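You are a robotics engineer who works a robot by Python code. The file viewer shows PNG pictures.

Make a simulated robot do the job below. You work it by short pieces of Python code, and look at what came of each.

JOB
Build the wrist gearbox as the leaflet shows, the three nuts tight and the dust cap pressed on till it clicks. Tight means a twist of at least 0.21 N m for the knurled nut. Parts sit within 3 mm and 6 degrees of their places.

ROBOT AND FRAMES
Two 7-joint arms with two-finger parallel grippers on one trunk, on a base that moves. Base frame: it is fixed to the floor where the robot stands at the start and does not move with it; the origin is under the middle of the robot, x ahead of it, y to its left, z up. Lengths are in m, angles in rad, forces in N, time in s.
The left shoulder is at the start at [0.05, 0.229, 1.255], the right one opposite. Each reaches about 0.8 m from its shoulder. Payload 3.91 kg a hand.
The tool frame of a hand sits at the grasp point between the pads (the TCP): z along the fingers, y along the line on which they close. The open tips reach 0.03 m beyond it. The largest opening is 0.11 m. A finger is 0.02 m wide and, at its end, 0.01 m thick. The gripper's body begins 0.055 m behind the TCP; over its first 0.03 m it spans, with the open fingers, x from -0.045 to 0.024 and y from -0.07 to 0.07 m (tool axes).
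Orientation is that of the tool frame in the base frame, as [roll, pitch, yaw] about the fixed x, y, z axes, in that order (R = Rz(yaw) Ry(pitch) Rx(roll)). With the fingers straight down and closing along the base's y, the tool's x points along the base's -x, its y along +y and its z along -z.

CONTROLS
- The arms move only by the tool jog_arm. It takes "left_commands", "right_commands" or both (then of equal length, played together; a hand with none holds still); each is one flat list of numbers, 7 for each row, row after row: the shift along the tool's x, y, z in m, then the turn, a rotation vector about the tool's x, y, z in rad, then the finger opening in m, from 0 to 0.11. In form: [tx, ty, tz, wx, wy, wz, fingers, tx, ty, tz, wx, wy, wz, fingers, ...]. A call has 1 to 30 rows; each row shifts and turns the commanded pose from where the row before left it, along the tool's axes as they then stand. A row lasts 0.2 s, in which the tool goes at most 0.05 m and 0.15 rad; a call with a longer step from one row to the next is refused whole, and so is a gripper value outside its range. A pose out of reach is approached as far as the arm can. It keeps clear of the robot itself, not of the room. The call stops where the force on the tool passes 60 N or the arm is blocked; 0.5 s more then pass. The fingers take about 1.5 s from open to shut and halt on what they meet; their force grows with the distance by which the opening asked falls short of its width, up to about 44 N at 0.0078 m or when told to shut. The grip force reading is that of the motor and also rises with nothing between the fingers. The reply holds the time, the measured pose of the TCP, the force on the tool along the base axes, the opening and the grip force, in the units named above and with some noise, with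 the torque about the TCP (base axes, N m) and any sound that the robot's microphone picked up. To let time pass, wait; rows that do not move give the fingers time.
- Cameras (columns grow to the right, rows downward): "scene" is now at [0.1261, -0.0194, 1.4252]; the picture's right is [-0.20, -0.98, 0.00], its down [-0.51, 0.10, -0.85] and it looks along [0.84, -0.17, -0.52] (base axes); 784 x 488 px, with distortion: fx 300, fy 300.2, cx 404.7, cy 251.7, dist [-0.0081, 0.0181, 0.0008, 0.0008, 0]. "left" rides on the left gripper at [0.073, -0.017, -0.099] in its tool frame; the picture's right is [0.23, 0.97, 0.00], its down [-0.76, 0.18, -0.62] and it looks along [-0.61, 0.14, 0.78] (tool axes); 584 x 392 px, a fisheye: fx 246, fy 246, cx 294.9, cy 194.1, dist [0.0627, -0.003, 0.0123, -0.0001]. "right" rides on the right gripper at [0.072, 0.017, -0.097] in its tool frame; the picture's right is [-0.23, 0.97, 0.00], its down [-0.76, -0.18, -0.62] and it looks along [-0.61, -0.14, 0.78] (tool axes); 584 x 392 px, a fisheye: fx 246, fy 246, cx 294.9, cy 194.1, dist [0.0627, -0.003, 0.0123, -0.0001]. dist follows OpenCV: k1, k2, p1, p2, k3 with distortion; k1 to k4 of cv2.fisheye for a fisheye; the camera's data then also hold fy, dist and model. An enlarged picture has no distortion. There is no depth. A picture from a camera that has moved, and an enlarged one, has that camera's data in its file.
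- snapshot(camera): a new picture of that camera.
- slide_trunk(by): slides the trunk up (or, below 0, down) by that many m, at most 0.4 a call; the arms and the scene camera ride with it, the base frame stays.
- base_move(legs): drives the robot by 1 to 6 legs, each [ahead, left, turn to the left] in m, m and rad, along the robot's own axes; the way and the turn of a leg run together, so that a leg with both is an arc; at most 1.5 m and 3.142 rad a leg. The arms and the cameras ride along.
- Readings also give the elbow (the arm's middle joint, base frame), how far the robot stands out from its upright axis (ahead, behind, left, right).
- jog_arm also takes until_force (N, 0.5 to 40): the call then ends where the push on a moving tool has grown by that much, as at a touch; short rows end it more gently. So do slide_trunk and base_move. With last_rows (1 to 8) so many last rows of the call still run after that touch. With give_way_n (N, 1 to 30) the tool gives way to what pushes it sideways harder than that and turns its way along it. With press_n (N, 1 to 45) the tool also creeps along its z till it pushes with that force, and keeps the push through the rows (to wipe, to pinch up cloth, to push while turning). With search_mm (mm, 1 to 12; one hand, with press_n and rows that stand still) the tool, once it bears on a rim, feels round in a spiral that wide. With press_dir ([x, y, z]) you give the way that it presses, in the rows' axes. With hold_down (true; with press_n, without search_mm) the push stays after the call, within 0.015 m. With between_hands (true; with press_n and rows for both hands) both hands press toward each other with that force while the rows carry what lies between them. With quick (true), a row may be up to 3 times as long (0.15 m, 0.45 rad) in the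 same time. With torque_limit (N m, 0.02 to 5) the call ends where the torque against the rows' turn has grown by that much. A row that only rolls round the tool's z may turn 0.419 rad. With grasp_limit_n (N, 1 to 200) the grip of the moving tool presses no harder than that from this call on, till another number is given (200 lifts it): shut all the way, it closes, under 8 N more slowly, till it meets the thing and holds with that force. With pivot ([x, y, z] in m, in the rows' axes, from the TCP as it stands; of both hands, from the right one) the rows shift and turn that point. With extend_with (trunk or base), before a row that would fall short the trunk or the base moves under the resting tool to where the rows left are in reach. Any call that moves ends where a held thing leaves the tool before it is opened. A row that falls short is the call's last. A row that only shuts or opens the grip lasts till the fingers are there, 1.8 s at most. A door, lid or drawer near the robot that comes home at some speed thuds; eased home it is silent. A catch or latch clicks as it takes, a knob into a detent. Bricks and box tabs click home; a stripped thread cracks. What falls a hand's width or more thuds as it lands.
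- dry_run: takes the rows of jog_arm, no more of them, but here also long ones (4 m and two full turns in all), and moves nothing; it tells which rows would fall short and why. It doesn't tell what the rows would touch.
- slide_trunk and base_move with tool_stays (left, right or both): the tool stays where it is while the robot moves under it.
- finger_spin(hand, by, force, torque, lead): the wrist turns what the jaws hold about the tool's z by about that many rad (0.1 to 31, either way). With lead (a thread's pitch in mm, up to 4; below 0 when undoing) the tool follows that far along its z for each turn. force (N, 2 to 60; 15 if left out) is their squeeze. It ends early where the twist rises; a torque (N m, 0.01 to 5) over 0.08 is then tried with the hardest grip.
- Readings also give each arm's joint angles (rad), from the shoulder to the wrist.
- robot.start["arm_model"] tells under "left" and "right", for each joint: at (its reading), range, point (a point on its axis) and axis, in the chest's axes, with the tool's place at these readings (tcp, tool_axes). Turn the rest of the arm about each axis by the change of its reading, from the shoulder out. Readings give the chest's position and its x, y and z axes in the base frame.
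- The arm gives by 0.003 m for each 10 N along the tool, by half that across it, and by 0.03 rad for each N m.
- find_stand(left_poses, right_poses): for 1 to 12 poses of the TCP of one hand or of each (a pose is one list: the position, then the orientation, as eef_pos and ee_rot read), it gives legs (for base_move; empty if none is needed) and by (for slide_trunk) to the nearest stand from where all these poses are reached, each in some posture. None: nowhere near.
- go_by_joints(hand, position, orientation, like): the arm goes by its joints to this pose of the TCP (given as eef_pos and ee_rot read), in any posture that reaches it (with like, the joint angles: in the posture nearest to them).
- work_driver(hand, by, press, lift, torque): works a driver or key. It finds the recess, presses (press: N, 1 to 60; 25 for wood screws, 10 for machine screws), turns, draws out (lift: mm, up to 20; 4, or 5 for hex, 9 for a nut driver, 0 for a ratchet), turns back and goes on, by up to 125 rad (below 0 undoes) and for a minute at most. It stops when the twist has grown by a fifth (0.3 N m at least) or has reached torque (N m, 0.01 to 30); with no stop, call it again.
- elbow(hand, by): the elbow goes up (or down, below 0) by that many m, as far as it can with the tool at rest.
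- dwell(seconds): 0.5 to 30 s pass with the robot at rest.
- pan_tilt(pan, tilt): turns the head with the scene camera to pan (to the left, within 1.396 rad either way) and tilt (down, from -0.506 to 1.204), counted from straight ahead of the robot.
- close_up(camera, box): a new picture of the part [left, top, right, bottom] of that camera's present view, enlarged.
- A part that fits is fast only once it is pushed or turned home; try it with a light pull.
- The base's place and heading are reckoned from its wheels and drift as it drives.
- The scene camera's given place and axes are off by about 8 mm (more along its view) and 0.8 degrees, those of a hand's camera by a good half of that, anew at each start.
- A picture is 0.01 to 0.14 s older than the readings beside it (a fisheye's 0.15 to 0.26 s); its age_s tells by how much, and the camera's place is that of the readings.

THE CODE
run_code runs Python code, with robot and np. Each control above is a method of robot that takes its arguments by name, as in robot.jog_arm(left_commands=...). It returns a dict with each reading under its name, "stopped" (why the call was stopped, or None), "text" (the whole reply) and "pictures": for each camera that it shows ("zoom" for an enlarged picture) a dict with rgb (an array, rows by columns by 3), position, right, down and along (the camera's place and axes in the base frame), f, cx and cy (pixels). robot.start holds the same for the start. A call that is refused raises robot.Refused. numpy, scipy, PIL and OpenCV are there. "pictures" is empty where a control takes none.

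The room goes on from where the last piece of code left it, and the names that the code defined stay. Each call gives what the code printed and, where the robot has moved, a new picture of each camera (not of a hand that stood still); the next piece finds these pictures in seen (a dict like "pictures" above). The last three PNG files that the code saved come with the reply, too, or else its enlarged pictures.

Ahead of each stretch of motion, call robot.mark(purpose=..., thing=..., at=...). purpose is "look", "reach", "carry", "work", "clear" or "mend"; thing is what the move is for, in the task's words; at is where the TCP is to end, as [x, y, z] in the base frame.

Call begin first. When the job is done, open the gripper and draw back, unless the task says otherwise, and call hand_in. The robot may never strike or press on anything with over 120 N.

Request:
begin()

```text
The code runs in /workdir/runs/start0.
clock: 0.0
left_eef_pos: [0.5201, 0.224, 1.1337]
left_ee_rot: [3.141, 0.0, 3.141]
left_contact_force: [0.4, 0.2, -0.4]
left_wrist_torque: [-0.03, 0.02, -0.05]
left_gripper_width: 0.1101
left_finger_force: 0.0
left_joint angles: [1.588, 0.716, -1.382, 1.494, 1.569, -1.772, 0.78]
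left_elbow: [0.2953, 0.4198, 1.2631]
right_eef_pos: [0.3253, -0.1337, 1.166]
right_ee_rot: [3.14, 0.0, 3.14]
right_contact_force: [0.6, 0.2, -0.2]
right_wrist_torque: [0.0, -0.01, 0.01]
right_gripper_width: 0.1103
right_finger_force: 0.1
right_joint angles: [1.567, 0.717, -1.185, 2.215, -1.335, 1.874, -1.606]
right_elbow: [0.2962, -0.4186, 1.2599]
trunk travel left (down, up): [-0.475, 0.028]
robot x, y, heading: [-0.0005, 0.0004, -0.003]
stands out: [0.568, 0.295, 0.485, 0.486]
chest position: [0.001, -0.0003, 1.2546]
chest axes: [[1.0, 0.0, 0.0], [0.0, 1.0, 0.0], [0.0, 0.0, 1.0]]
head pan, tilt: [-0.199, 0.548]
at 0 s; pictures: scene, right, left
```

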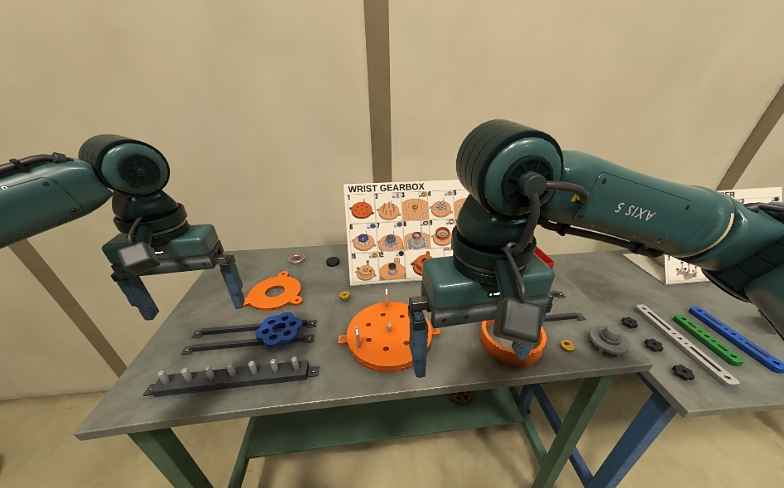

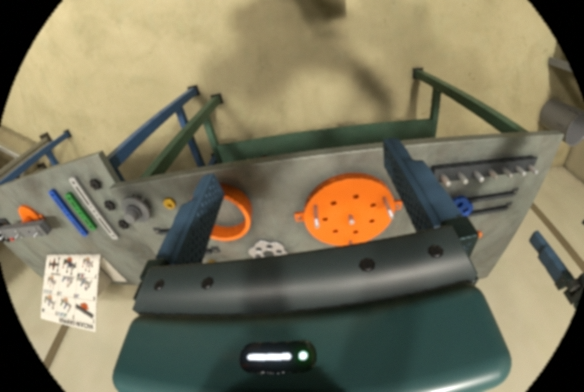

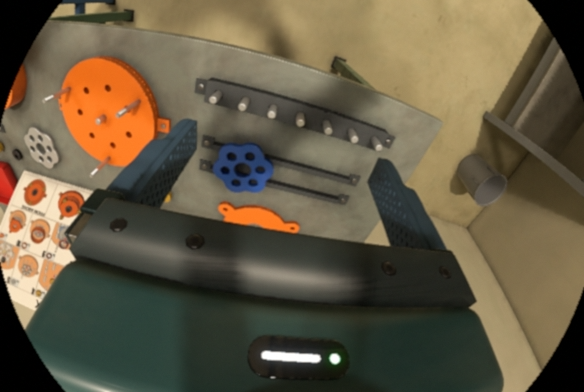

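```python
import numpy as np, cv2, json
from PIL import Image
print(robot.start.keys())
print(robot.start['text'])
for k,v in robot.start['pictures'].items():
    print(k,{a:(b if a!='rgb' else b.shape) for a,b in v.items()})
print(json.dumps(robot.start['arm_model'],default=str))
r=robot.close_up(camera='scene',box=[335,175,475,295])
print(r['text'])
print(r['pictures'].keys())
```

```text
dict_keys(['stopped', 'text', 'clock', 'left_eef_pos', 'left_ee_rot', 'left_contact_force', 'left_wrist_torque', 'left_gripper_width', 'left_finger_force', 'left_joint angles', 'left_elbow', 'right_eef_pos', 'right_ee_rot', 'right_contact_force', 'right_wrist_torque', 'right_gripper_width', 'right_finger_force', 'right_joint angles', 'right_elbow', 'trunk travel left (down, up)', 'robot x, y, heading', 'stands out', 'chest position', 'chest axes', 'head pan, tilt', 'pictures', 'arm_model'])
clock: 0.0
left_eef_pos: [0.5201, 0.224, 1.1337]
left_ee_rot: [3.141, 0.0, 3.141]
left_contact_force: [0.4, 0.2, -0.4]
left_wrist_torque: [-0.03, 0.02, -0.05]
left_gripper_width: 0.1101
left_finger_force: 0.0
left_joint angles: [1.588, 0.716, -1.382, 1.494, 1.569, -1.772, 0.78]
left_elbow: [0.2953, 0.4198, 1.2631]
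right_eef_pos: [0.3253, -0.1337, 1.166]
right_ee_rot: [3.14, 0.0, 3.14]
right_contact_force: [0.6, 0.2, -0.2]
right_wrist_torque: [0.0, -0.01, 0.01]
right_gripper_width: 0.1103
right_finger_force: 0.1
right_joint angles: [1.567, 0.717, -1.185, 2.215, -1.335, 1.874, -1.606]
right_elbow: [0.2962, -0.4186, 1.2599]
trunk travel left (down, up): [-0.475, 0.028]
robot x, y, heading: [-0.0005, 0.0004, -0.003]
stands out: [0.568, 0.295, 0.485, 0.486]
chest position: [0.001, -0.0003, 1.2546]
chest axes: [[1.0, 0.0, 0.0], [0.0, 1.0, 0.0], [0.0, 0.0, 1.0]]
head pan, tilt: [-0.199, 0.548]
scene {'position': array([ 0.1261, -0.0194,  1.4252]), 'right': array([-0.1973, -0.9803,  0.    ]), 'down': array([-0.5113,  0.1029, -0.8532]), 'along': array([ 0.8364, -0.1684, -0.5216]), 'f': 300.0, 'cx': 404.7, 'cy': 251.7, 'fy': 300.2, 'dist': array([-0.0081,  0.0181,  0.0008,  0.0008,  0.    ]), 'model': 'radial', 'age_s': 0.051, 'rgb': (488, 784, 3)}
right {'position': array([ 0.2531, -0.1188,  1.2643]), 'right': array([0.2274, 0.9738, 0.0015]), 'down': array([ 0.7618, -0.1788,  0.6226]), 'along': array([ 0.6066, -0.1404, -0.7825]), 'f': 246.0, 'cx': 294.9, 'cy': 194.1, 'fy': 246.0, 'dist': array([ 0.0627, -0.003 ,  0.0123, -0.0001]), 'model': 'fisheye', 'age_s': 0.254, 'rgb': (392, 584, 3)}
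left {'position': array([0.4462, 0.2088, 1.2333]), 'right': array([-0.2286,  0.9735,  0.0012]), 'down': array([0.7619, 0.1782, 0.6227]), 'along': array([ 0.606 ,  0.1432, -0.7825]), 'f': 246.0, 'cx': 294.9, 'cy': 194.1, 'fy': 246.0, 'dist': array([ 0.0627, -0.003 ,  0.0123, -0.0001]), 'model': 'fisheye', 'age_s': 0.16, 'rgb': (392, 584, 3)}
{"left": {"at": [1.5886, 0.71558, -1.38178, 1.49313, 1.56923, -1.77203, 0.77946], "range": [[-1.15192, 2.96706], [-0.40143, 2.56563], [-2.56563, 2.56563], [0.03491, 2.51327], [-2.86234, 2.86234], [-2.00713, 2.00713], [-3.00197, 3.00197]], "point": [[0.05, 0.1646, 0.0], [0.05, 0.229, 0.0], [0.1202, 0.29, 0.0013], [0.2967, 0.4176, 0.0082], [0.3777, 0.3657, 0.0273], [0.52, 0.2254, 0.0681], [0.52, 0.2253, 0.0131]], "axis": [[0.0, -1.0, 0.0], [-0.0179, 0.0, 0.9998], [-0.7546, -0.6561, -0.0135], [0.1408, -0.1418, -0.9798], [-0.6975, 0.6881, -0.1999], [-0.7024, -0.7118, 0.0004], [0.0003, 0.0003, 1.0]], "slides": [false, false, false, false, false, false, false], "tcp": [0.52, 0.2253, -0.1219], "tool_axes": [[-1.0, -0.0007, 0.0003], [-0.0007, 1.0, -0.0003], [-0.0003, -0.0003, -1.0]]}, "right": {"at": [1.56731, 0.71663, -1.18508, 2.21535, -1.3343, 1.87518, -1.6057], "range": [[-1.15192, 2.96706], [-0.40143, 2.56563], [-2.56563, 2.56563], [0.03491, 2.51327], [-2.86234, 2.86234], [-2.00713, 2.00713], [-3.00197, 3.00197]], "point": [[0.05, -0.1646, 0.0], [0.05, -0.229, 0.0], [0.1201, -0.2901, -0.0002], [0.2959, -0.4186, 0.0067], [0.3186, -0.3292, 0.04], [0.3257, -0.1348, 0.1013], [0.3256, -0.1348, 0.0463]], "axis": [[0.0, -1.0, 0.0], [-0.0034, 0.0, -1.0], [0.754, -0.6568, -0.0026], [-0.2439, -0.2837, 0.9274], [0.0344, 0.9531, 0.3006], [-0.9994, 0.0358, 0.0007], [-0.0007, 0.0009, -1.0]], "slides": [false, false, false, false, false, false, false],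 "tcp": [0.3255, -0.1346, -0.0887], "tool_axes": [[-1.0, 0.001, 0.0007], [0.001, 1.0, 0.0009], [-0.0007, 0.0009, -1.0]]}}
4.07 times; it has an f, cx and cy of its own
dict_keys(['zoom'])
at 0 s; pictures: 002_zoom.png
```

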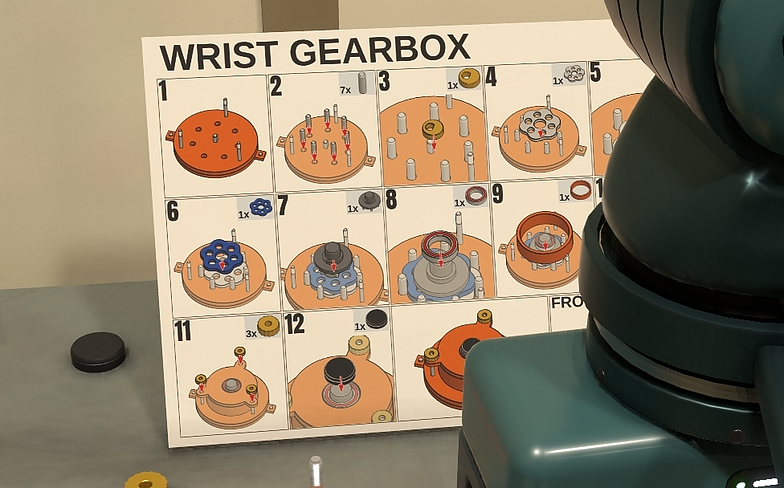

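```python
import os
def save(img,name):
    Image.fromarray(img).save(name)
def zoom(cam,box,name=None):
    r=robot.close_up(camera=cam,box=[int(b) for b in box])
    p=r['pictures']['zoom']
    if name: save(p['rgb'],name)
    return p
z1=zoom('scene',[130,240,360,410],'a.png')
z2=zoom('scene',[320,270,460,390],'b.png')
z3=zoom('scene',[470,240,700,400],'c.png')
print({a:b for a,b in z1.items() if a!='rgb'}, z1['rgb'].shape)
```

```text
{'position': array([ 0.1261, -0.0194,  1.4252]), 'right': array([-0.1973, -0.9803,  0.    ]), 'down': array([-0.5113,  0.1029, -0.8532]), 'along': array([ 0.8364, -0.1684, -0.5216]), 'f': 861.7, 'cx': 849.4, 'cy': 34.0, 'age_s': 0.051} (488, 784, 3)
at 0 s; pictures: a.png, b.png, c.png
```

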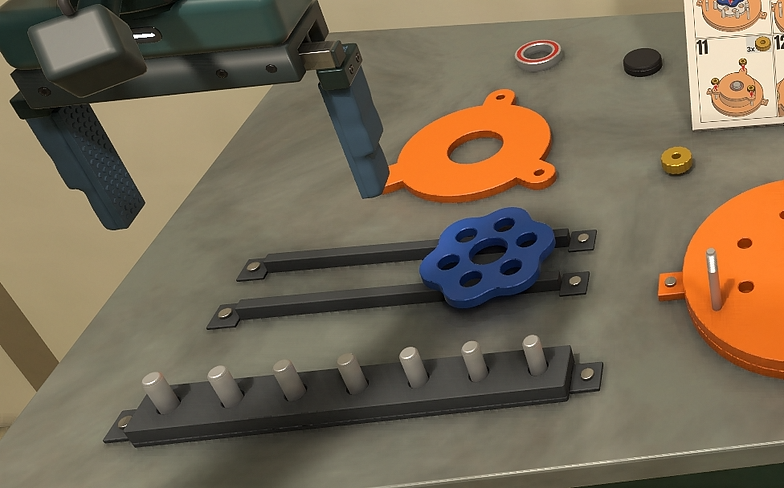

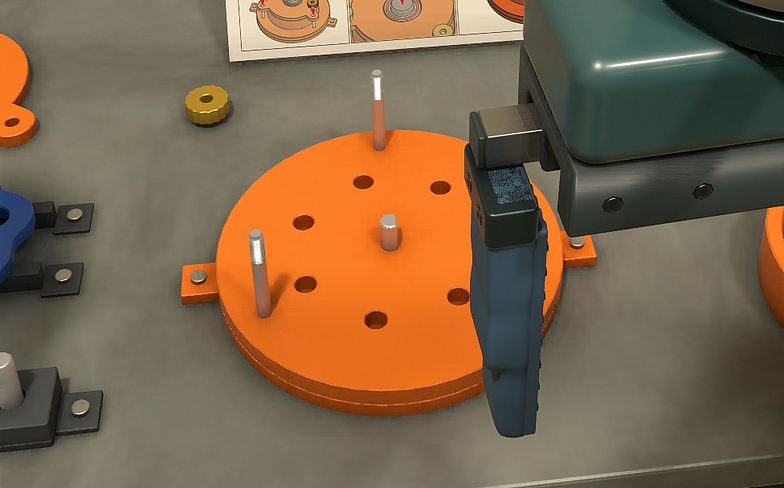

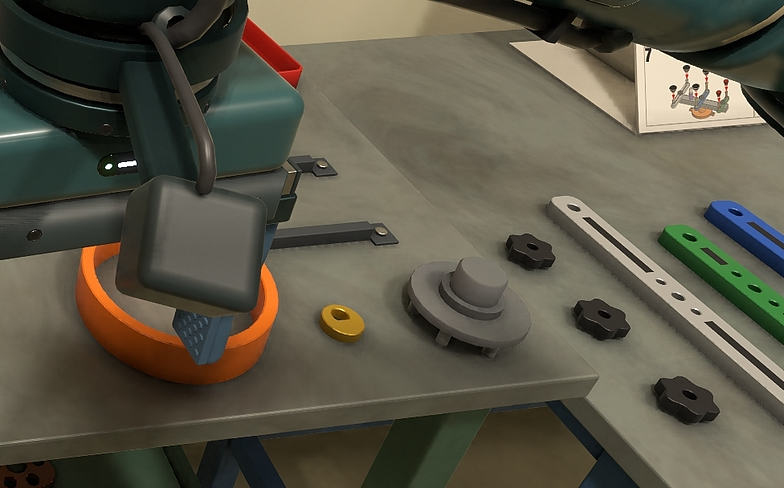

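```python
from scipy.spatial.transform import Rotation as Rot, Slerp
from scipy.optimize import least_squares
np.set_printoptions(precision=4,suppress=True,linewidth=160)
def ray(p,u,v):
    f=p['f']; fy=p.get('fy',f)
    m=p.get('model',None)
    if m=='fisheye':
        K=np.array([[f,0,p['cx']],[0,fy,p['cy']],[0,0,1.]])
        xd=(u-p['cx'])/f; yd=(v-p['cy'])/fy; rd=np.hypot(xd,yd); k=p['dist']; th=rd
        for _ in range(20):
            g=th*(1+k[0]*th**2+k[1]*th**4+k[2]*th**6+k[3]*th**8)-rd
            dg=1+3*k[0]*th**2+5*k[1]*th**4+7*k[2]*th**6+9*k[3]*th**8
            th-=g/dg
        s=np.sin(th)/max(rd,1e-9)
        c=np.array([xd*s,yd*s,np.cos(th)])
    elif m=='radial':
        K=np.array([[f,0,p['cx']],[0,fy,p['cy']],[0,0,1.]])
        x,y=cv2.undistortPoints(np.array([[[u,v]]],float),K,np.array(p['dist']))[0,0]
        c=np.array([x,y,1.])
    else:
        c=np.array([(u-p['cx'])/f,(v-p['cy'])/fy,1.])
    d=c[0]*np.array(p['right'])+c[1]*np.array(p['down'])+c[2]*np.array(p['along'])
    return np.array(p['position']),d/np.linalg.norm(d)
def proj(p,X):
    X=np.atleast_2d(np.array(X,float))-np.array(p['position'])
    c=np.stack([X@p['right'],X@p['down'],X@p['along']],1)
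    f=p['f']; fy=p.get('fy',f); m=p.get('model',None)
    if m=='fisheye':
        r=np.hypot(c[:,0],c[:,1]); th=np.arctan2(r,c[:,2]); k=p['dist']
        rd=th*(1+k[0]*th**2+k[1]*th**4+k[2]*th**6+k[3]*th**8)
        x=c[:,0]/np.maximum(r,1e-9)*rd; y=c[:,1]/np.maximum(r,1e-9)*rd
    else:
        x=c[:,0]/c[:,2]; y=c[:,1]/c[:,2]
        if m=='radial':
            k=p['dist']; r2=x*x+y*y; s=1+k[0]*r2+k[1]*r2**2+k[4]*r2**3
            x,y=x*s+2*k[2]*x*y+k[3]*(r2+2*x*x), y*s+k[2]*(r2+2*y*y)+2*k[3]*x*y
    return np.stack([x*f+p['cx'],y*fy+p['cy']],1)
def onz(p,u,v,z):
    o,d=ray(p,u,v); return o+d*(z-o[2])/d[2]
def tri(*obs):
    A=np.zeros((3,3));b=np.zeros(3);R=[]
    for p,u,v in obs:
        o,d=ray(p,u,v); M=np.eye(3)-np.outer(d,d); A+=M;b+=M@o;R.append((o,M))
    X=np.linalg.solve(A,b)
    return X,np.array([np.linalg.norm(M@(X-o)) for o,M in R])
P0=robot.start['pictures']
zl=zoom('left',[30,40,200,190],'a.png')
zl2=zoom('left',[180,60,410,240],'b.png')
zr=zoom('right',[270,160,430,270],'c.png')
```

```text
at 0 s; pictures: a.png, b.png, c.png
```

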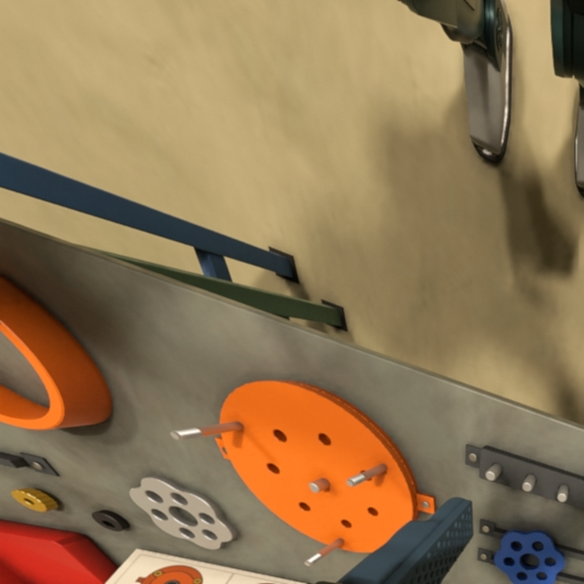

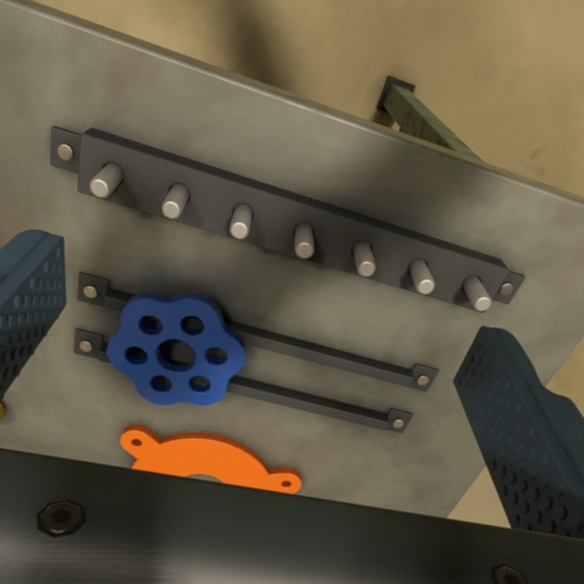

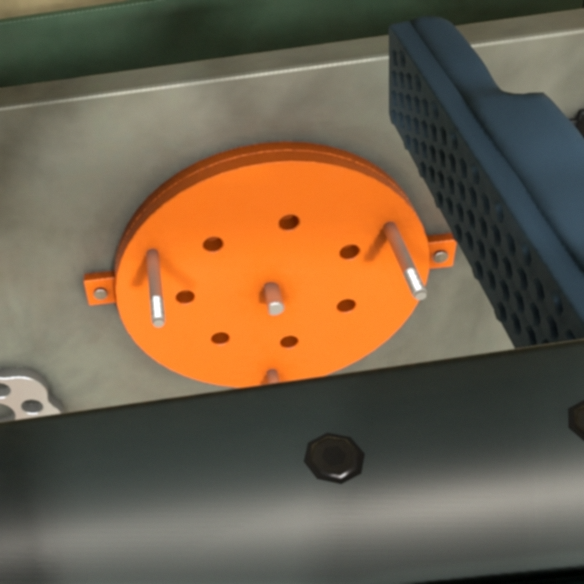

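```python
for nm,obs in {
 'tabL':[(z2,198,277),(zr,440,256),(zl,426,503)],
 'tabR':[(z2,576,242),(zr,101,293)],
 'shaft top':[(z2,389,220),(zr,276,309),(zl,314,487)],
 'studL top':[(z2,256,234),(zr,421,295),(zl,351,483)],
 'studFar top':[(z2,377,73),(zl,309,561)],
 'hole near':[(z2,376,320),(zr,289,222),(zl,324,439)],
 'pin1':[(z1,531,341),(zl2,99,187)],
 'pin7':[(z1,152,379),(zl2,483,303)],
 'rackscrewR':[(z1,587,374),(zl2,65,152)],
 'rackscrewL':[(z1,125,423),(zl2,507,289)],
 'blue':[(z1,488,251),(zl2,176,354)],
}.items():
    X,e=tri(*obs); print(nm,X,e*1000)
```

```text
tabL [0.6366 0.0266 0.8792] [6.8442 2.8725 7.6508]
tabR [ 0.6116 -0.191   0.8928] [3.6995 3.6995]
shaft top [ 0.6294 -0.0834  0.9096] [6.9152 1.1464 6.6292]
studL top [ 0.5943 -0.0093  0.9494] [6.3156 1.7552 6.27  ]
studFar top [ 0.7116 -0.0893  0.9503] [8.2315 8.2315]
hole near [ 0.5766 -0.0677  0.8915] [5.595  1.3908 5.7371]
pin1 [0.5606 0.1225 0.9261] [4.9487 4.9487]
pin7 [0.5664 0.3529 0.9446] [1.3511 1.3511]
rackscrewR [0.5595 0.0909 0.8838] [4.8294 4.8294]
rackscrewL [0.57   0.3854 0.9033] [0.6281 0.6281]
blue [0.6763 0.1723 0.9057] [6.1015 6.1015]
at 0 s; pictures: none, as the robot has not moved
```

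```python
S=dict(robot.start)   # last readings
LOG=[]
def upd(r):
    global S
    for k,v in r.items():
        if k not in('pictures','text'): S[k]=v
    LOG.append({k:v for k,v in r.items() if k not in('pictures','text')})
    return r
def pose(h):
    return np.array(S[h+'_eef_pos'],float),Rot.from_euler('xyz',S[h+'_ee_rot'])
def RD(yaw=0.,tilt=0.):
    # fingers down; yaw about base z (0 = start orientation)
    return Rot.from_euler('z',yaw)*Rot.from_euler('y',tilt)*Rot.from_matrix(np.diag([-1.,1,-1]))
def rows_from(poses,p0,R0):
    out=[];p,R=p0,R0
    for (q,Q,g) in poses:
        t=R.inv().apply(q-p); w=(R.inv()*Q).as_rotvec()
        out+= [*t,*w,float(np.clip(g,0,0.11))]
        p,R=q,Q
    return [float(x) for x in out]
def path(p0,R0,g0,wps,v=0.04,w=0.13,blend=0.03,ease=True,n=None):
    # wps: list of (pos,Rot,grip); rounded corners, eased speed
    pts=[(np.array(p0,float),R0,g0)]+[(np.array(a,float),b,c) for a,b,c in wps]
    L=[max(np.linalg.norm(pts[i+1][0]-pts[i][0]),(pts[i][1].inv()*pts[i+1][1]).magnitude()*v/w,1e-6) for i in range(len(pts)-1)]
    s=np.r_[0,np.cumsum(L)]; T=s[-1]
    P=np.array([a[0] for a in pts]); G=np.array([a[2] for a in pts]); sl=Slerp(s,Rot.concatenate([a[1] for a in pts]))
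    def at(x):
        x=min(max(x,0),T); p=np.array([np.interp(x,s,P[:,k]) for k in range(3)])
        for i in range(1,len(pts)-1):
            b=min(blend,L[i-1]*0.5,L[i]*0.5)
            if abs(x-s[i])<b:
                u=(x-s[i]+b)/(2*b); A=P[i]+(P[i-1]-P[i])*b/L[i-1]; B=P[i]+(P[i+1]-P[i])*b/L[i]
                p=(1-u)**2*A+2*u*(1-u)*P[i]+u*u*B
        return p,sl([x])[0],float(np.interp(x,s,G))
    if n is None:
        n=max(1,int(np.ceil(T/v)))
        if ease and T>0.008: n+=1 if T<v else 2
    sp=np.ones(n)
    if ease and n>=3:
        sp[0]=sp[-1]=0.4
        if n>=5: sp[1]=sp[-2]=0.8
    xs=np.cumsum(sp)/sp.sum()*T
    return [at(x) for x in xs]
GR={'left':0.11,'right':0.11}
def show(r,hs=('left','right')):
    for h in hs:
        print(h,'pos',np.array(r[h+'_eef_pos']),'rot',np.array(r[h+'_ee_rot']),'F',r[h+'_contact_force'],'T',r[h+'_wrist_torque'],'w',r[h+'_gripper_width'],'gf',r[h+'_finger_force'])
    print('t',r['clock'],'stopped',r['stopped'],'|',r['text'].split('\n')[-1][:400])
def go(h,wps,v=0.04,w=0.13,blend=0.03,dry=False,quiet=False,hold=0,n=None,**kw):
    p0,R0=pose(h)
    wps=[(a,(R0 if b is None else b),(GR[h] if c is None else c)) for a,b,c in wps]
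    ps=path(p0,R0,GR[h],wps,v,w,blend,n=n)
    ps+= [ps[-1]]*hold
    rows=rows_from(ps,p0,R0)
    if dry:
        r=robot.dry_run(**{h+'_commands':rows[:210]}); print(len(ps),'rows',r['text']); return r
    assert len(ps)<=30,len(ps)
    r=upd(robot.jog_arm(**{h+'_commands':rows},**kw)); GR[h]=wps[-1][2]
    if not quiet:
        show(r,(h,)); p,R=pose(h); print('  err mm',(p-wps[-1][0])*1000,'rot err',(R*wps[-1][1].inv()).as_rotvec())
    return r
go('right',[([0.40,-0.42,1.13],RD(0),0.11)],dry=True)
robot.mark(purpose='look',thing='leaflet and parts hidden by the right arm',at=[0.40,-0.42,1.13])
r=go('right',[([0.40,-0.42,1.13],RD(0),0.11)])
print(r['text'])
```

```text
10 rows every row is in reach
right pos [ 0.4011 -0.4204  1.13  ] rot [3.14 0.   3.14] F [0.3, -0.5, 0.1] T [-0.03, 0.02, -0.01] w 0.1103 gf 0.2
t 2.6 stopped None | head pan, tilt: [-0.199, 0.548]
  err mm [ 1.1 -0.4  0. ] rot err [ 0.0016 -0.     -0.0016]
clock: 2.6
left_eef_pos: [0.5201, 0.2241, 1.1337]
left_ee_rot: [3.141, 0.0, 3.141]
left_contact_force: [0.0, 0.6, 0.0]
left_wrist_torque: [0.03, -0.03, -0.01]
left_gripper_width: 0.1101
left_finger_force: 0.2
left_joint angles: [1.583, 0.717, -1.384, 1.496, 1.566, -1.766, 0.78]
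left_elbow: [0.2976, 0.4162, 1.2668]
right_eef_pos: [0.4011, -0.4204, 1.13]
right_ee_rot: [3.14, 0.0, 3.14]
right_contact_force: [0.3, -0.5, 0.1]
right_wrist_torque: [-0.03, 0.02, -0.01]
right_gripper_width: 0.1103
right_finger_force: 0.2
right_joint angles: [1.48, 1.379, -1.269, 1.824, -1.532, 1.78, -2.695]
right_elbow: [0.1281, -0.5284, 1.2553]
right joints allow a turn about the tool's z of: [5.585, -0.175]
trunk travel left (down, up): [-0.475, 0.028]
robot x, y, heading: [-0.0005, 0.0004, -0.003]
stands out: [0.568, 0.295, 0.486, 0.591]
chest position: [0.0007, -0.0009, 1.2584]
chest axes: [[1.0, 0.0, 0.0], [0.0, 1.0, -0.0001], [0.0, 0.0001, 1.0]]
head pan, tilt: [-0.199, 0.548]
at 3 s; pictures: scene, right
```

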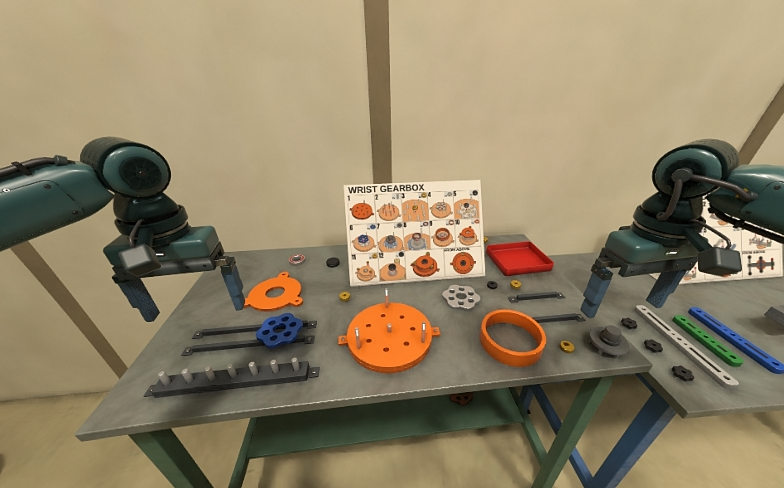

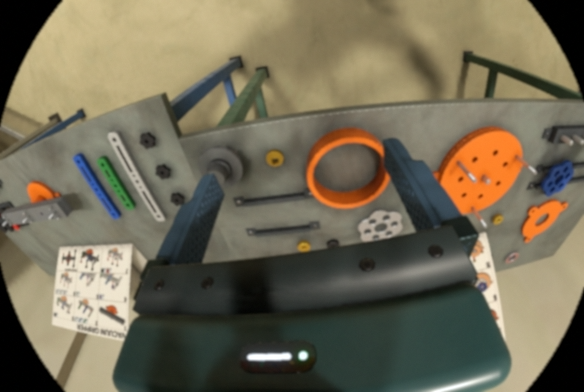

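```python
P1=dict(seen)
la=zoom('scene',[340,176,492,290],'a.png')
lb=zoom('scene',[400,185,490,255],'b.png')
lc=zoom('scene',[400,232,490,288],'c.png')
print(la['f'],lb['f'],lc['f'])
```

```text
1284.4 2091.6 2612.4
at 3 s; pictures: a.png, b.png, c.png
```

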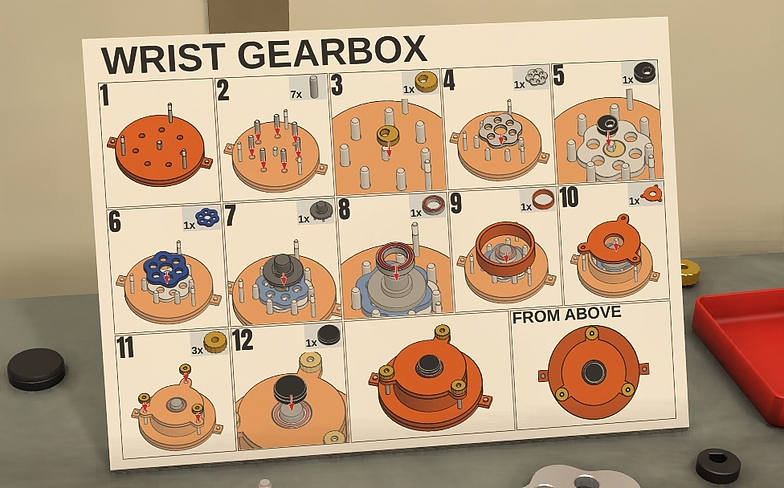

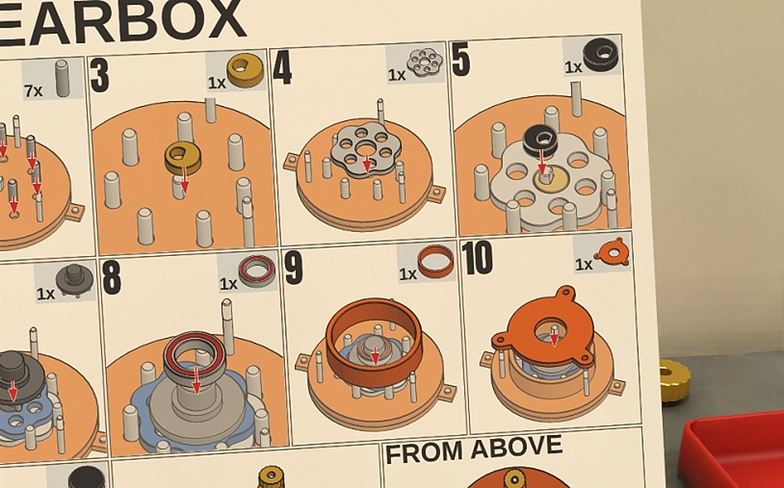

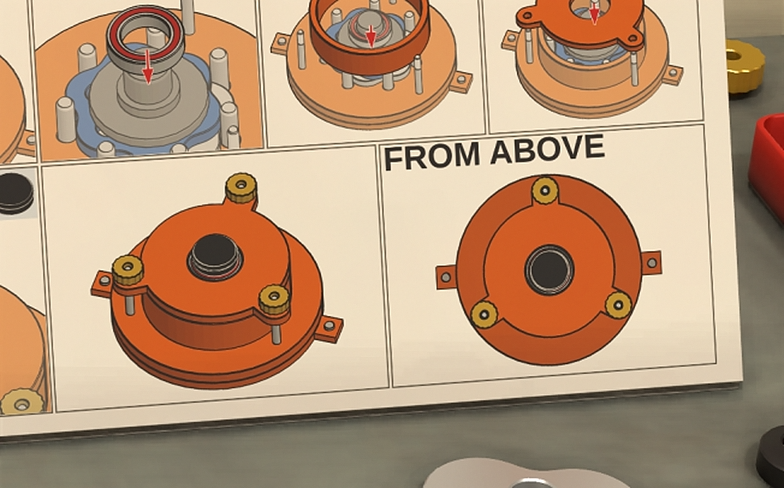

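```python
a=zoom('scene',[398,190,458,226],'a.png')
b=zoom('scene',[428,188,488,224],'b.png')
c=zoom('scene',[345,220,410,256],'c.png')
```

```text
at 3 s; pictures: a.png, b.png, c.png
```

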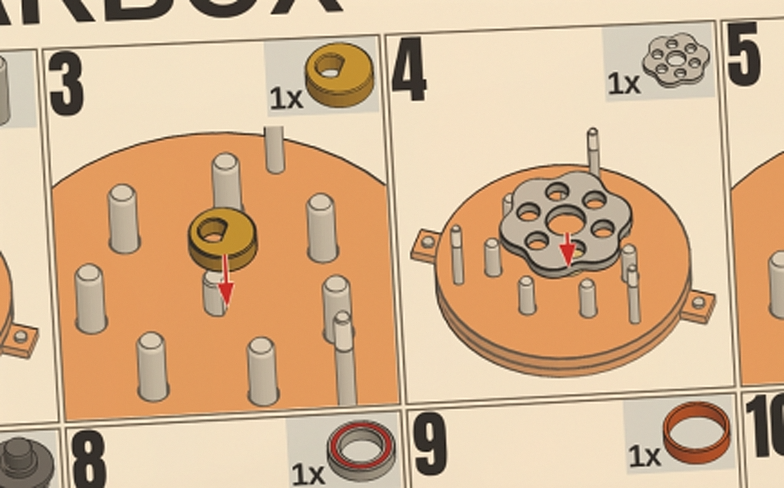

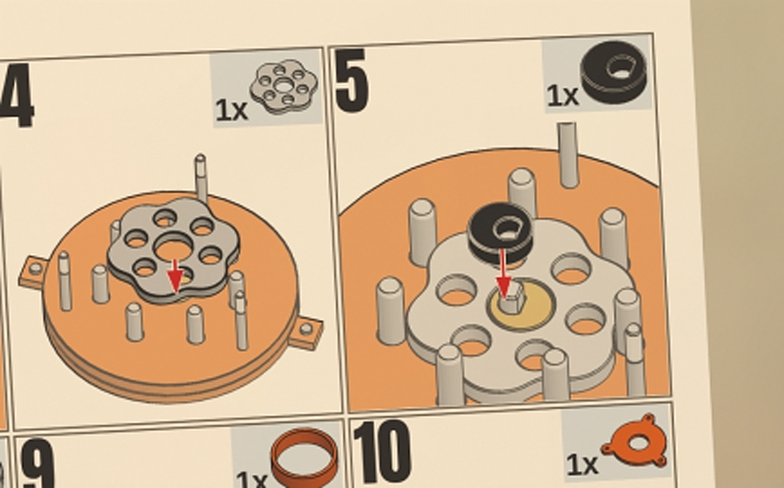

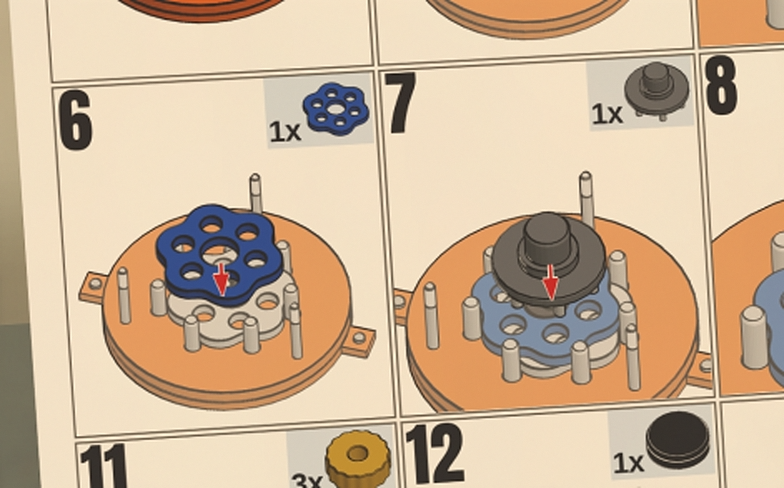

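```python
s1=zoom('scene',[430,230,590,330],'a.png')
s2=zoom('scene',[470,295,640,385],'b.png')
s3=zoom('scene',[325,282,455,378],'c.png')
```

```text
at 3 s; pictures: a.png, b.png, c.png
```

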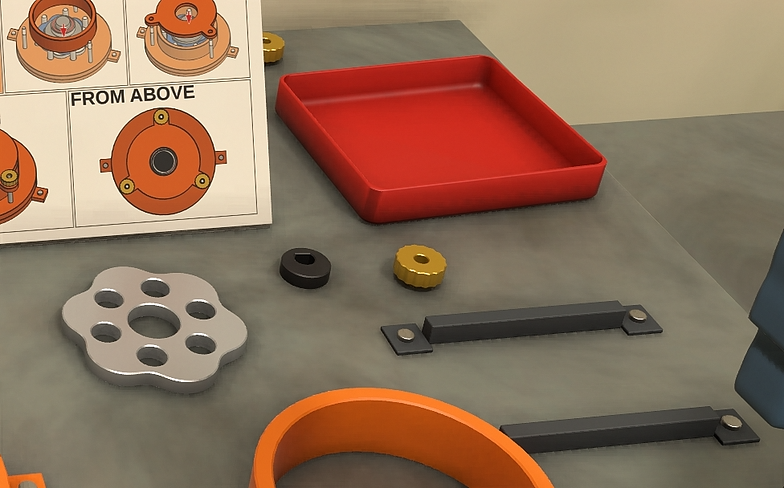

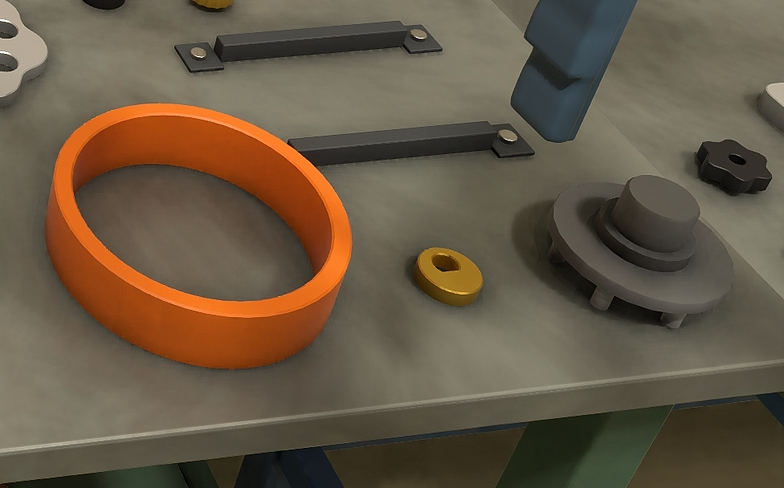

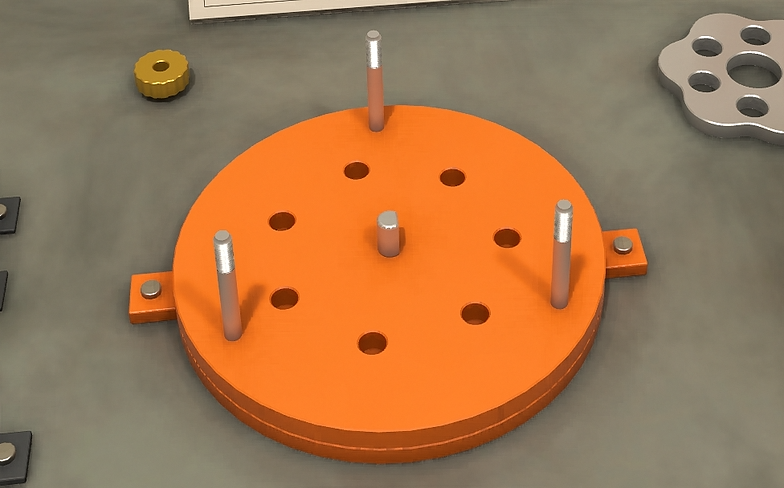

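```python
for z in (zl,zl2,zr): print({a:b for a,b in z.items() if a!='rgb'})
print({a:b for a,b in P1['right'].items() if a!='rgb'})
print({a:b for a,b in P1['scene'].items() if a!='rgb'})
r1=zoom('right',[430,115,540,225],'a.png')
r2=zoom('right',[195,130,320,255],'b.png')
r3=zoom('right',[290,120,420,250],'c.png')
print({a:b for a,b in r1.items() if a!='rgb'})
```

```text
{'position': array([0.4462, 0.2088, 1.2333]), 'right': array([-0.2286,  0.9735,  0.0012]), 'down': array([0.7619, 0.1782, 0.6227]), 'along': array([ 0.606 ,  0.1432, -0.7825]), 'f': 274.6, 'cx': 588.6, 'cy': 588.6, 'age_s': 0.16}
{'position': array([0.4462, 0.2088, 1.2333]), 'right': array([-0.2286,  0.9735,  0.0012]), 'down': array([0.7619, 0.1782, 0.6227]), 'along': array([ 0.606 ,  0.1432, -0.7825]), 'f': 536.5, 'cx': 291.6, 'cy': 408.3, 'age_s': 0.16}
{'position': array([ 0.2531, -0.1188,  1.2643]), 'right': array([0.2274, 0.9738, 0.0015]), 'down': array([ 0.7618, -0.1788,  0.6226]), 'along': array([ 0.6066, -0.1404, -0.7825]), 'f': 811.0, 'cx': 84.4, 'cy': 213.3, 'age_s': 0.254}
{'position': array([ 0.3284, -0.4059,  1.2267]), 'right': array([0.2292, 0.9733, 0.001 ]), 'down': array([ 0.7616, -0.1799,  0.6226]), 'along': array([ 0.6063, -0.142 , -0.7825]), 'f': 246.0, 'cx': 294.9, 'cy': 194.1, 'fy': 246.0, 'dist': array([ 0.0627, -0.003 ,  0.0123, -0.0001]), 'model': 'fisheye', 'age_s': 0.245}
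{'position': array([ 0.1261, -0.0194,  1.4281]), 'right': array([-0.1973, -0.9803,  0.0001]), 'down': array([-0.5113,  0.1029, -0.8532]), 'along': array([ 0.8364, -0.1684, -0.5215]), 'f': 300.0, 'cx': 404.7, 'cy': 251.7, 'fy': 300.2, 'dist': array([-0.0081,  0.0181,  0.0008,  0.0008,  0.    ]), 'model': 'radial', 'age_s': 0.042}
{'position': array([ 0.3284, -0.4059,  1.2267]), 'right': array([0.2292, 0.9733, 0.001 ]), 'down': array([ 0.7616, -0.1799,  0.6226]), 'along': array([ 0.6063, -0.142 , -0.7825]), 'f': 713.4, 'cx': -428.1, 'cy': 393.4, 'age_s': 0.245}
at 3 s; pictures: a.png, b.png, c.png
```

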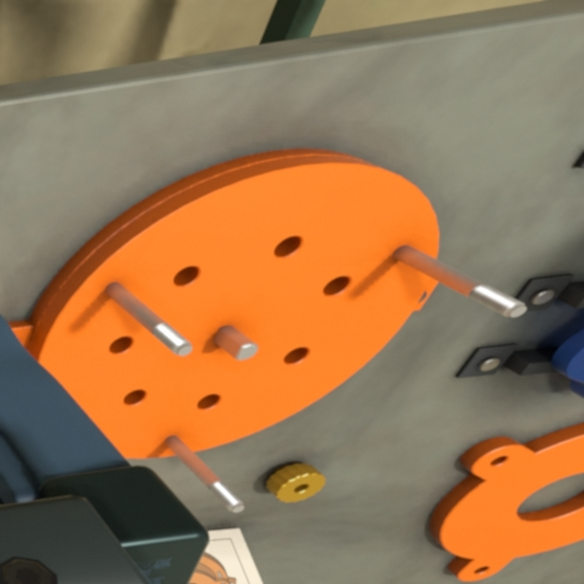

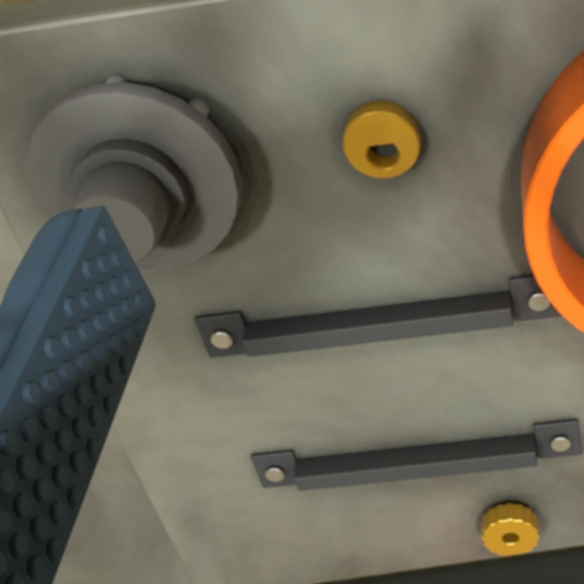

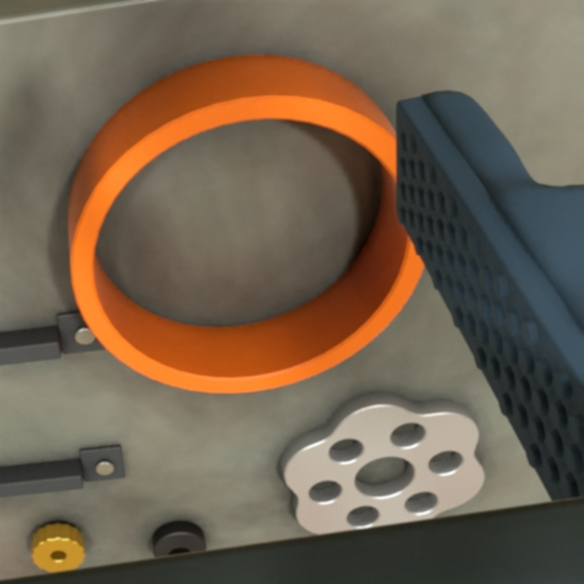

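```python
for i in range(4):
    r=robot.snapshot(camera='right'); print(list(r.keys()) if i==0 else '', r['pictures']['right']['position'],r['pictures']['right']['along'])
print(r['text'])
for i in range(3):
    r=robot.snapshot(camera='left'); print(r['pictures']['left']['position'],r['pictures']['left']['along'])
for i in range(3):
    r=robot.snapshot(camera='scene'); print(r['pictures']['scene']['position'],r['pictures']['scene']['along'])
r=upd(robot.dwell(seconds=0.5)); show(r); print(r['chest position'],r['robot x, y, heading'])
```

```text
['stopped', 'text', 'taken', 'pictures'] [ 0.3284 -0.4059  1.2267] [ 0.6063 -0.142  -0.7825]
 [ 0.3284 -0.4059  1.2267] [ 0.6063 -0.142  -0.7825]
 [ 0.3284 -0.4059  1.2267] [ 0.6063 -0.142  -0.7825]
 [ 0.3284 -0.4059  1.2267] [ 0.6063 -0.142  -0.7825]
taken
[0.4462 0.2089 1.2333] [ 0.606   0.1432 -0.7825]
[0.4462 0.2089 1.2333] [ 0.606   0.1432 -0.7825]
[0.4462 0.2089 1.2333] [ 0.606   0.1432 -0.7825]
[ 0.1261 -0.0194  1.4281] [ 0.8364 -0.1684 -0.5215]
[ 0.1261 -0.0194  1.4281] [ 0.8364 -0.1684 -0.5215]
[ 0.1261 -0.0194  1.4281] [ 0.8364 -0.1684 -0.5215]
left pos [0.5201 0.224  1.1337] rot [3.141 0.    3.141] F [-0.2, 0.1, 0.0] T [-0.02, 0.03, 0.01] w 0.1101 gf 0.1
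right pos [ 0.4011 -0.42    1.13  ] rot [3.142 0.    3.14 ] F [-0.4, 0.0, -0.1] T [-0.01, -0.01, -0.02] w 0.1103 gf 0.1
t 3.1 stopped None | head pan, tilt: [-0.199, 0.548]
[0.0007, -0.001, 1.2584] [-0.0005, 0.0004, -0.003]
at 3 s; pictures: scene
```

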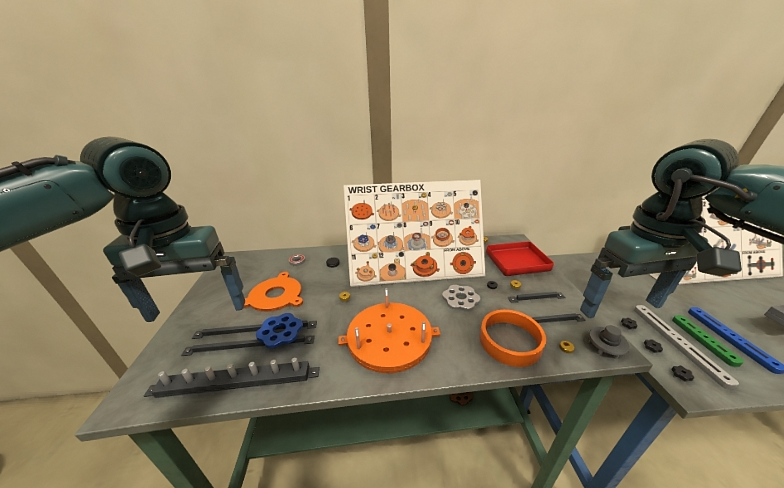

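```python
from scipy.ndimage import map_coordinates, gaussian_filter
CAL={c:np.zeros(6) for c in('scene','left','right')}
def tag(p,cam):
    p['cam']=cam; p['key']=(cam,)+tuple(np.round(p['position'],4))+tuple(np.round(p['along'],4))+tuple(np.round(p['right'],4))
    if cam!='scene' and 'tcp' not in p: p['tcp']=pose(cam); p['grip']=S[cam+'_gripper_width']
    return p
def Rcam(p):
    M=np.stack([p['right'],p['down'],p['along']],1); U,_,V=np.linalg.svd(M); return U@V
def cor(p,d=None):
    d=CAL[p['cam']] if d is None else d
    M=Rcam(p); q=dict(p); q['position']=p['position']+M@d[:3]; M=M@Rot.from_rotvec(d[3:]).as_matrix()
    q['right'],q['down'],q['along']=M[:,0],M[:,1],M[:,2]; return q
def zoom(cam,box,name=None):
    r=robot.close_up(camera=cam,box=[int(round(b)) for b in box])
    p=tag(r['pictures']['zoom'],cam)
    if name: save(p['rgb'],name)
    return p
zr['tcp']=(np.array(robot.start['right_eef_pos']),Rot.from_euler('xyz',robot.start['right_ee_rot'])); zr['grip']=0.1103
for p in (z1,z2,z3,s1,s2,s3): tag(p,'scene')
for p in (zl,zl2): tag(p,'left')
for p in (zr,r1,r2,r3): tag(p,'right')
def sample(p,X,sig=0.6):
    uv=proj(p,X.reshape(-1,3)); im=p['rgb'].astype(np.float32)
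    if sig: im=cv2.GaussianBlur(im,(0,0),sig)
    return np.stack([map_coordinates(im[...,k],[uv[:,1],uv[:,0]],order=1,mode='nearest') for k in range(3)],1).reshape(X.shape[:-1]+(3,))
def ortho(p,c,half,n=500):
    # view from above: up=+x, left=+y
    a=np.linspace(half,-half,n); X=np.zeros((n,n,3)); X[...,0]=c[0]+a[:,None]; X[...,1]=c[1]+a[None,:]; X[...,2]=c[2]
    return np.clip(sample(p,X,0),0,255).astype(np.uint8)
def fitcirc(p,c,r,band=0.0015,it=3,angs=None,fixr=False,sign=0):
    c=np.array(c,float); th=np.linspace(0,2*np.pi,72,endpoint=False) if angs is None else np.array(angs)
    U=np.stack([np.cos(th),np.sin(th),0*th],1)
    for i in range(it):
        ds=np.linspace(-band,band,41)
        X=c+U[:,None,:]*(r+ds)[None,:,None]
        I=sample(p,X); G=np.gradient(I,axis=1)
        g=np.linalg.norm(G,axis=2) if sign==0 else np.maximum(sign*G.sum(2),0)
        k=np.clip(g.argmax(1),1,39); j=np.arange(len(th))
        wgt=np.clip(g-0.6*g.max(1,keepdims=True),0,None)*(np.abs(np.arange(41)[None]-k[:,None])<=6)
        d=(wgt*ds).sum(1)/np.maximum(wgt.sum(1),1e-9)
        E=c+U*(r+d)[:,None]
        f=lambda x: np.linalg.norm(E[:,:2]-x[:2],axis=1)-(r if fixr else x[2])
        s=least_squares(f,[c[0],c[1],r],loss='cauchy',f_scale=band*0.08,x_scale=1e-3)
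        c[:2]=s.x[:2]
        if not fixr: r=s.x[2]
        band=max(band*0.7,0.0006)
    return c,r,float(np.median(np.abs(s.fun))),E
def circ(c,r,n=48):
    t=np.linspace(0,2*np.pi,n); return np.array(c)+np.stack([r*np.cos(t),r*np.sin(t),0*t],1)
def draw(p,curves,name=None,scale=1,col=(0,255,0),crop=None):
    im=cv2.resize(p['rgb'],None,fx=scale,fy=scale,interpolation=cv2.INTER_CUBIC) if scale!=1 else p['rgb'].copy()
    for C in curves:
        uv=(proj(p,C)+0.5)*scale-0.5
        if len(uv)==1: cv2.drawMarker(im,tuple(int(round(x)) for x in uv[0]),col,cv2.MARKER_CROSS,9,1)
        else: cv2.polylines(im,[np.round(uv*16).astype(np.int32)],False,col,1,cv2.LINE_AA,4)
    if crop is not None: im=im[crop[1]*scale:crop[3]*scale,crop[0]*scale:crop[2]*scale]
    if name: save(im,name)
    return im
OBS=[]
def addc(p,name,u,v,z,r,band=0.0015,sig=0.4,**k):
    q=cor(p); c,rr,e,E=fitcirc(q,onz(q,u,v,z),r,band,**k); uv=proj(q,c)[0]
    OBS.append((p,name,uv[0],uv[1],sig)); return c,rr,e,uv
HP={ 's3':(s3,[(372,343),(285,298),(282,221),(356,170),(453,177),(507,237),(475,313)]),
 'z2':(z2,[(376,320),(305,284),(303,222),(363,182),(441,187),None,(458,296)]),
 'zr':(zr,[(289,222),(349,251),(346,305),(289,341),(220,338),(185,296),(212,244)]),
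 'r1':(r1,[(288,246),(337,285),(296,355),(209,401),(135,397),(121,345),(187,275)]),
 'zl':(zl,[(324,439),None,(372,511),(346,524),(304,506),(273,468),(280,436)])}
for k,(p,l) in HP.items():
    for i,uv in enumerate(l):
        if uv is None: continue
        c,rr,e,w=addc(p,'h%d'%i,*uv,0.892,0.0052,band=0.002,sig=0.3); print(k,i,c,round(rr*1000,2),round(e*1000,3),w)
```

```text
s3 0 [ 0.5836 -0.0689  0.892 ] 6.26 0.061 [372.0038 343.0412]
s3 1 [ 0.6165 -0.0335  0.892 ] 6.23 0.049 [284.0976 298.4518]
s3 2 [ 0.6648 -0.037   0.892 ] 6.22 0.049 [281.5971 221.0277]
s3 3 [ 0.6921 -0.0768  0.892 ] 6.21 0.071 [356.0292 170.3398]
s3 4 [ 0.6779 -0.1229  0.892 ] 6.21 0.06 [452.0046 177.2605]
s3 5 [ 0.6328 -0.1406  0.892 ] 6.2 0.045 [506.6994 237.9556]
s3 6 [ 0.5908 -0.1166  0.892 ] 6.22 0.049 [474.8515 313.6287]
z2 0 [ 0.5837 -0.0689  0.892 ] 6.21 0.072 [375.689  319.6983]
z2 1 [ 0.6166 -0.0335  0.892 ] 6.23 0.053 [305.2072 284.1251]
z2 2 [ 0.6649 -0.0369  0.892 ] 6.23 0.044 [303.1584 222.2224]
z2 3 [ 0.6921 -0.0767  0.892 ] 6.25 0.097 [362.9097 181.7872]
z2 4 [ 0.678  -0.1228  0.892 ] 6.2 0.121 [439.8211 187.2127]
z2 6 [ 0.5909 -0.1164  0.892 ] 6.24 0.069 [457.9458 296.2874]
zr 0 [ 0.5755 -0.0695  0.892 ] 5.79 0.122 [288.4545 221.7851]
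zr 1 [ 0.6074 -0.0353  0.892 ] 5.75 0.099 [348.9361 251.2737]
zr 2 [ 0.6539 -0.0387  0.892 ] 5.71 0.148 [345.7554 305.0741]
zr 3 [ 0.6798 -0.0771  0.892 ] 5.75 0.159 [288.5595 341.1812]
zr 4 [ 0.6658 -0.1217  0.892 ] 5.67 0.147 [219.7348 337.6813]
zr 5 [ 0.6223 -0.1387  0.892 ] 5.66 0.121 [184.6362 296.306 ]
zr 6 [ 0.5822 -0.1155  0.892 ] 5.85 0.109 [212.5405 243.6207]
r1 0 [ 0.5783 -0.0854  0.892 ] 5.8 0.184 [287.2884 246.4404]
r1 1 [ 0.6098 -0.0514  0.892 ] 5.64 0.151 [335.814  285.3286]
r1 2 [ 0.6561 -0.0548  0.892 ] 5.7 0.221 [295.4833 355.1178]
r1 3 [ 0.6821 -0.0932  0.892 ] 5.67 0.199 [208.032  401.1159]
r1 4 [ 0.6681 -0.1376  0.892 ] 5.62 0.185 [134.062  396.7605]
r1 5 [ 0.6249 -0.1547  0.892 ] 5.67 0.131 [120.3859 344.5182]
r1 6 [ 0.5849 -0.1315  0.892 ] 5.72 0.148 [185.6384 275.6396]
zl 0 [ 0.571  -0.0619  0.892 ] 5.73 0.301 [324.3351 438.95  ]
zl 2 [ 0.6495 -0.031   0.892 ] 5.64 0.397 [372.3114 511.1742]
zl 3 [ 0.6757 -0.0694  0.892 ] 5.54 0.418 [345.9572 523.2164]
zl 4 [ 0.6622 -0.1142  0.892 ] 5.6 0.426 [304.1781 506.2015]
zl 5 [ 0.6189 -0.1318  0.892 ] 5.64 0.444 [272.7774 468.2003]
zl 6 [ 0.5782 -0.1081  0.892 ] 5.7 0.269 [279.9678 435.2604]
at 3 s; pictures: none, as the robot has not moved
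```

```python
def addp(p,name,u,v,sig=1.0): OBS.append((p,name,u,v,sig))
s4=zoom('scene',[135,345,260,405]); s5=zoom('scene',[225,340,335,400]); s6=zoom('scene',[170,305,330,365])
l4=zoom('left',[185,65,300,180]); l5=zoom('left',[290,100,405,215]); l6=zoom('left',[45,50,180,185])
save(np.hstack([l4['rgb'],l5['rgb']]),'a.png'); save(np.vstack([s4['rgb'],s5['rgb']]),'b.png'); save(np.vstack([s6['rgb'],np.pad(l6['rgb'],((0,0),(0,200),(0,0)))]),'c.png')
print([p['rgb'].shape for p in (s4,s5,s6,l4,l5,l6)])
```

```text
[(488, 784, 3), (488, 784, 3), (488, 784, 3), (584, 584, 3), (584, 584, 3), (584, 584, 3)]
at 3 s; pictures: a.png, b.png, c.png
```

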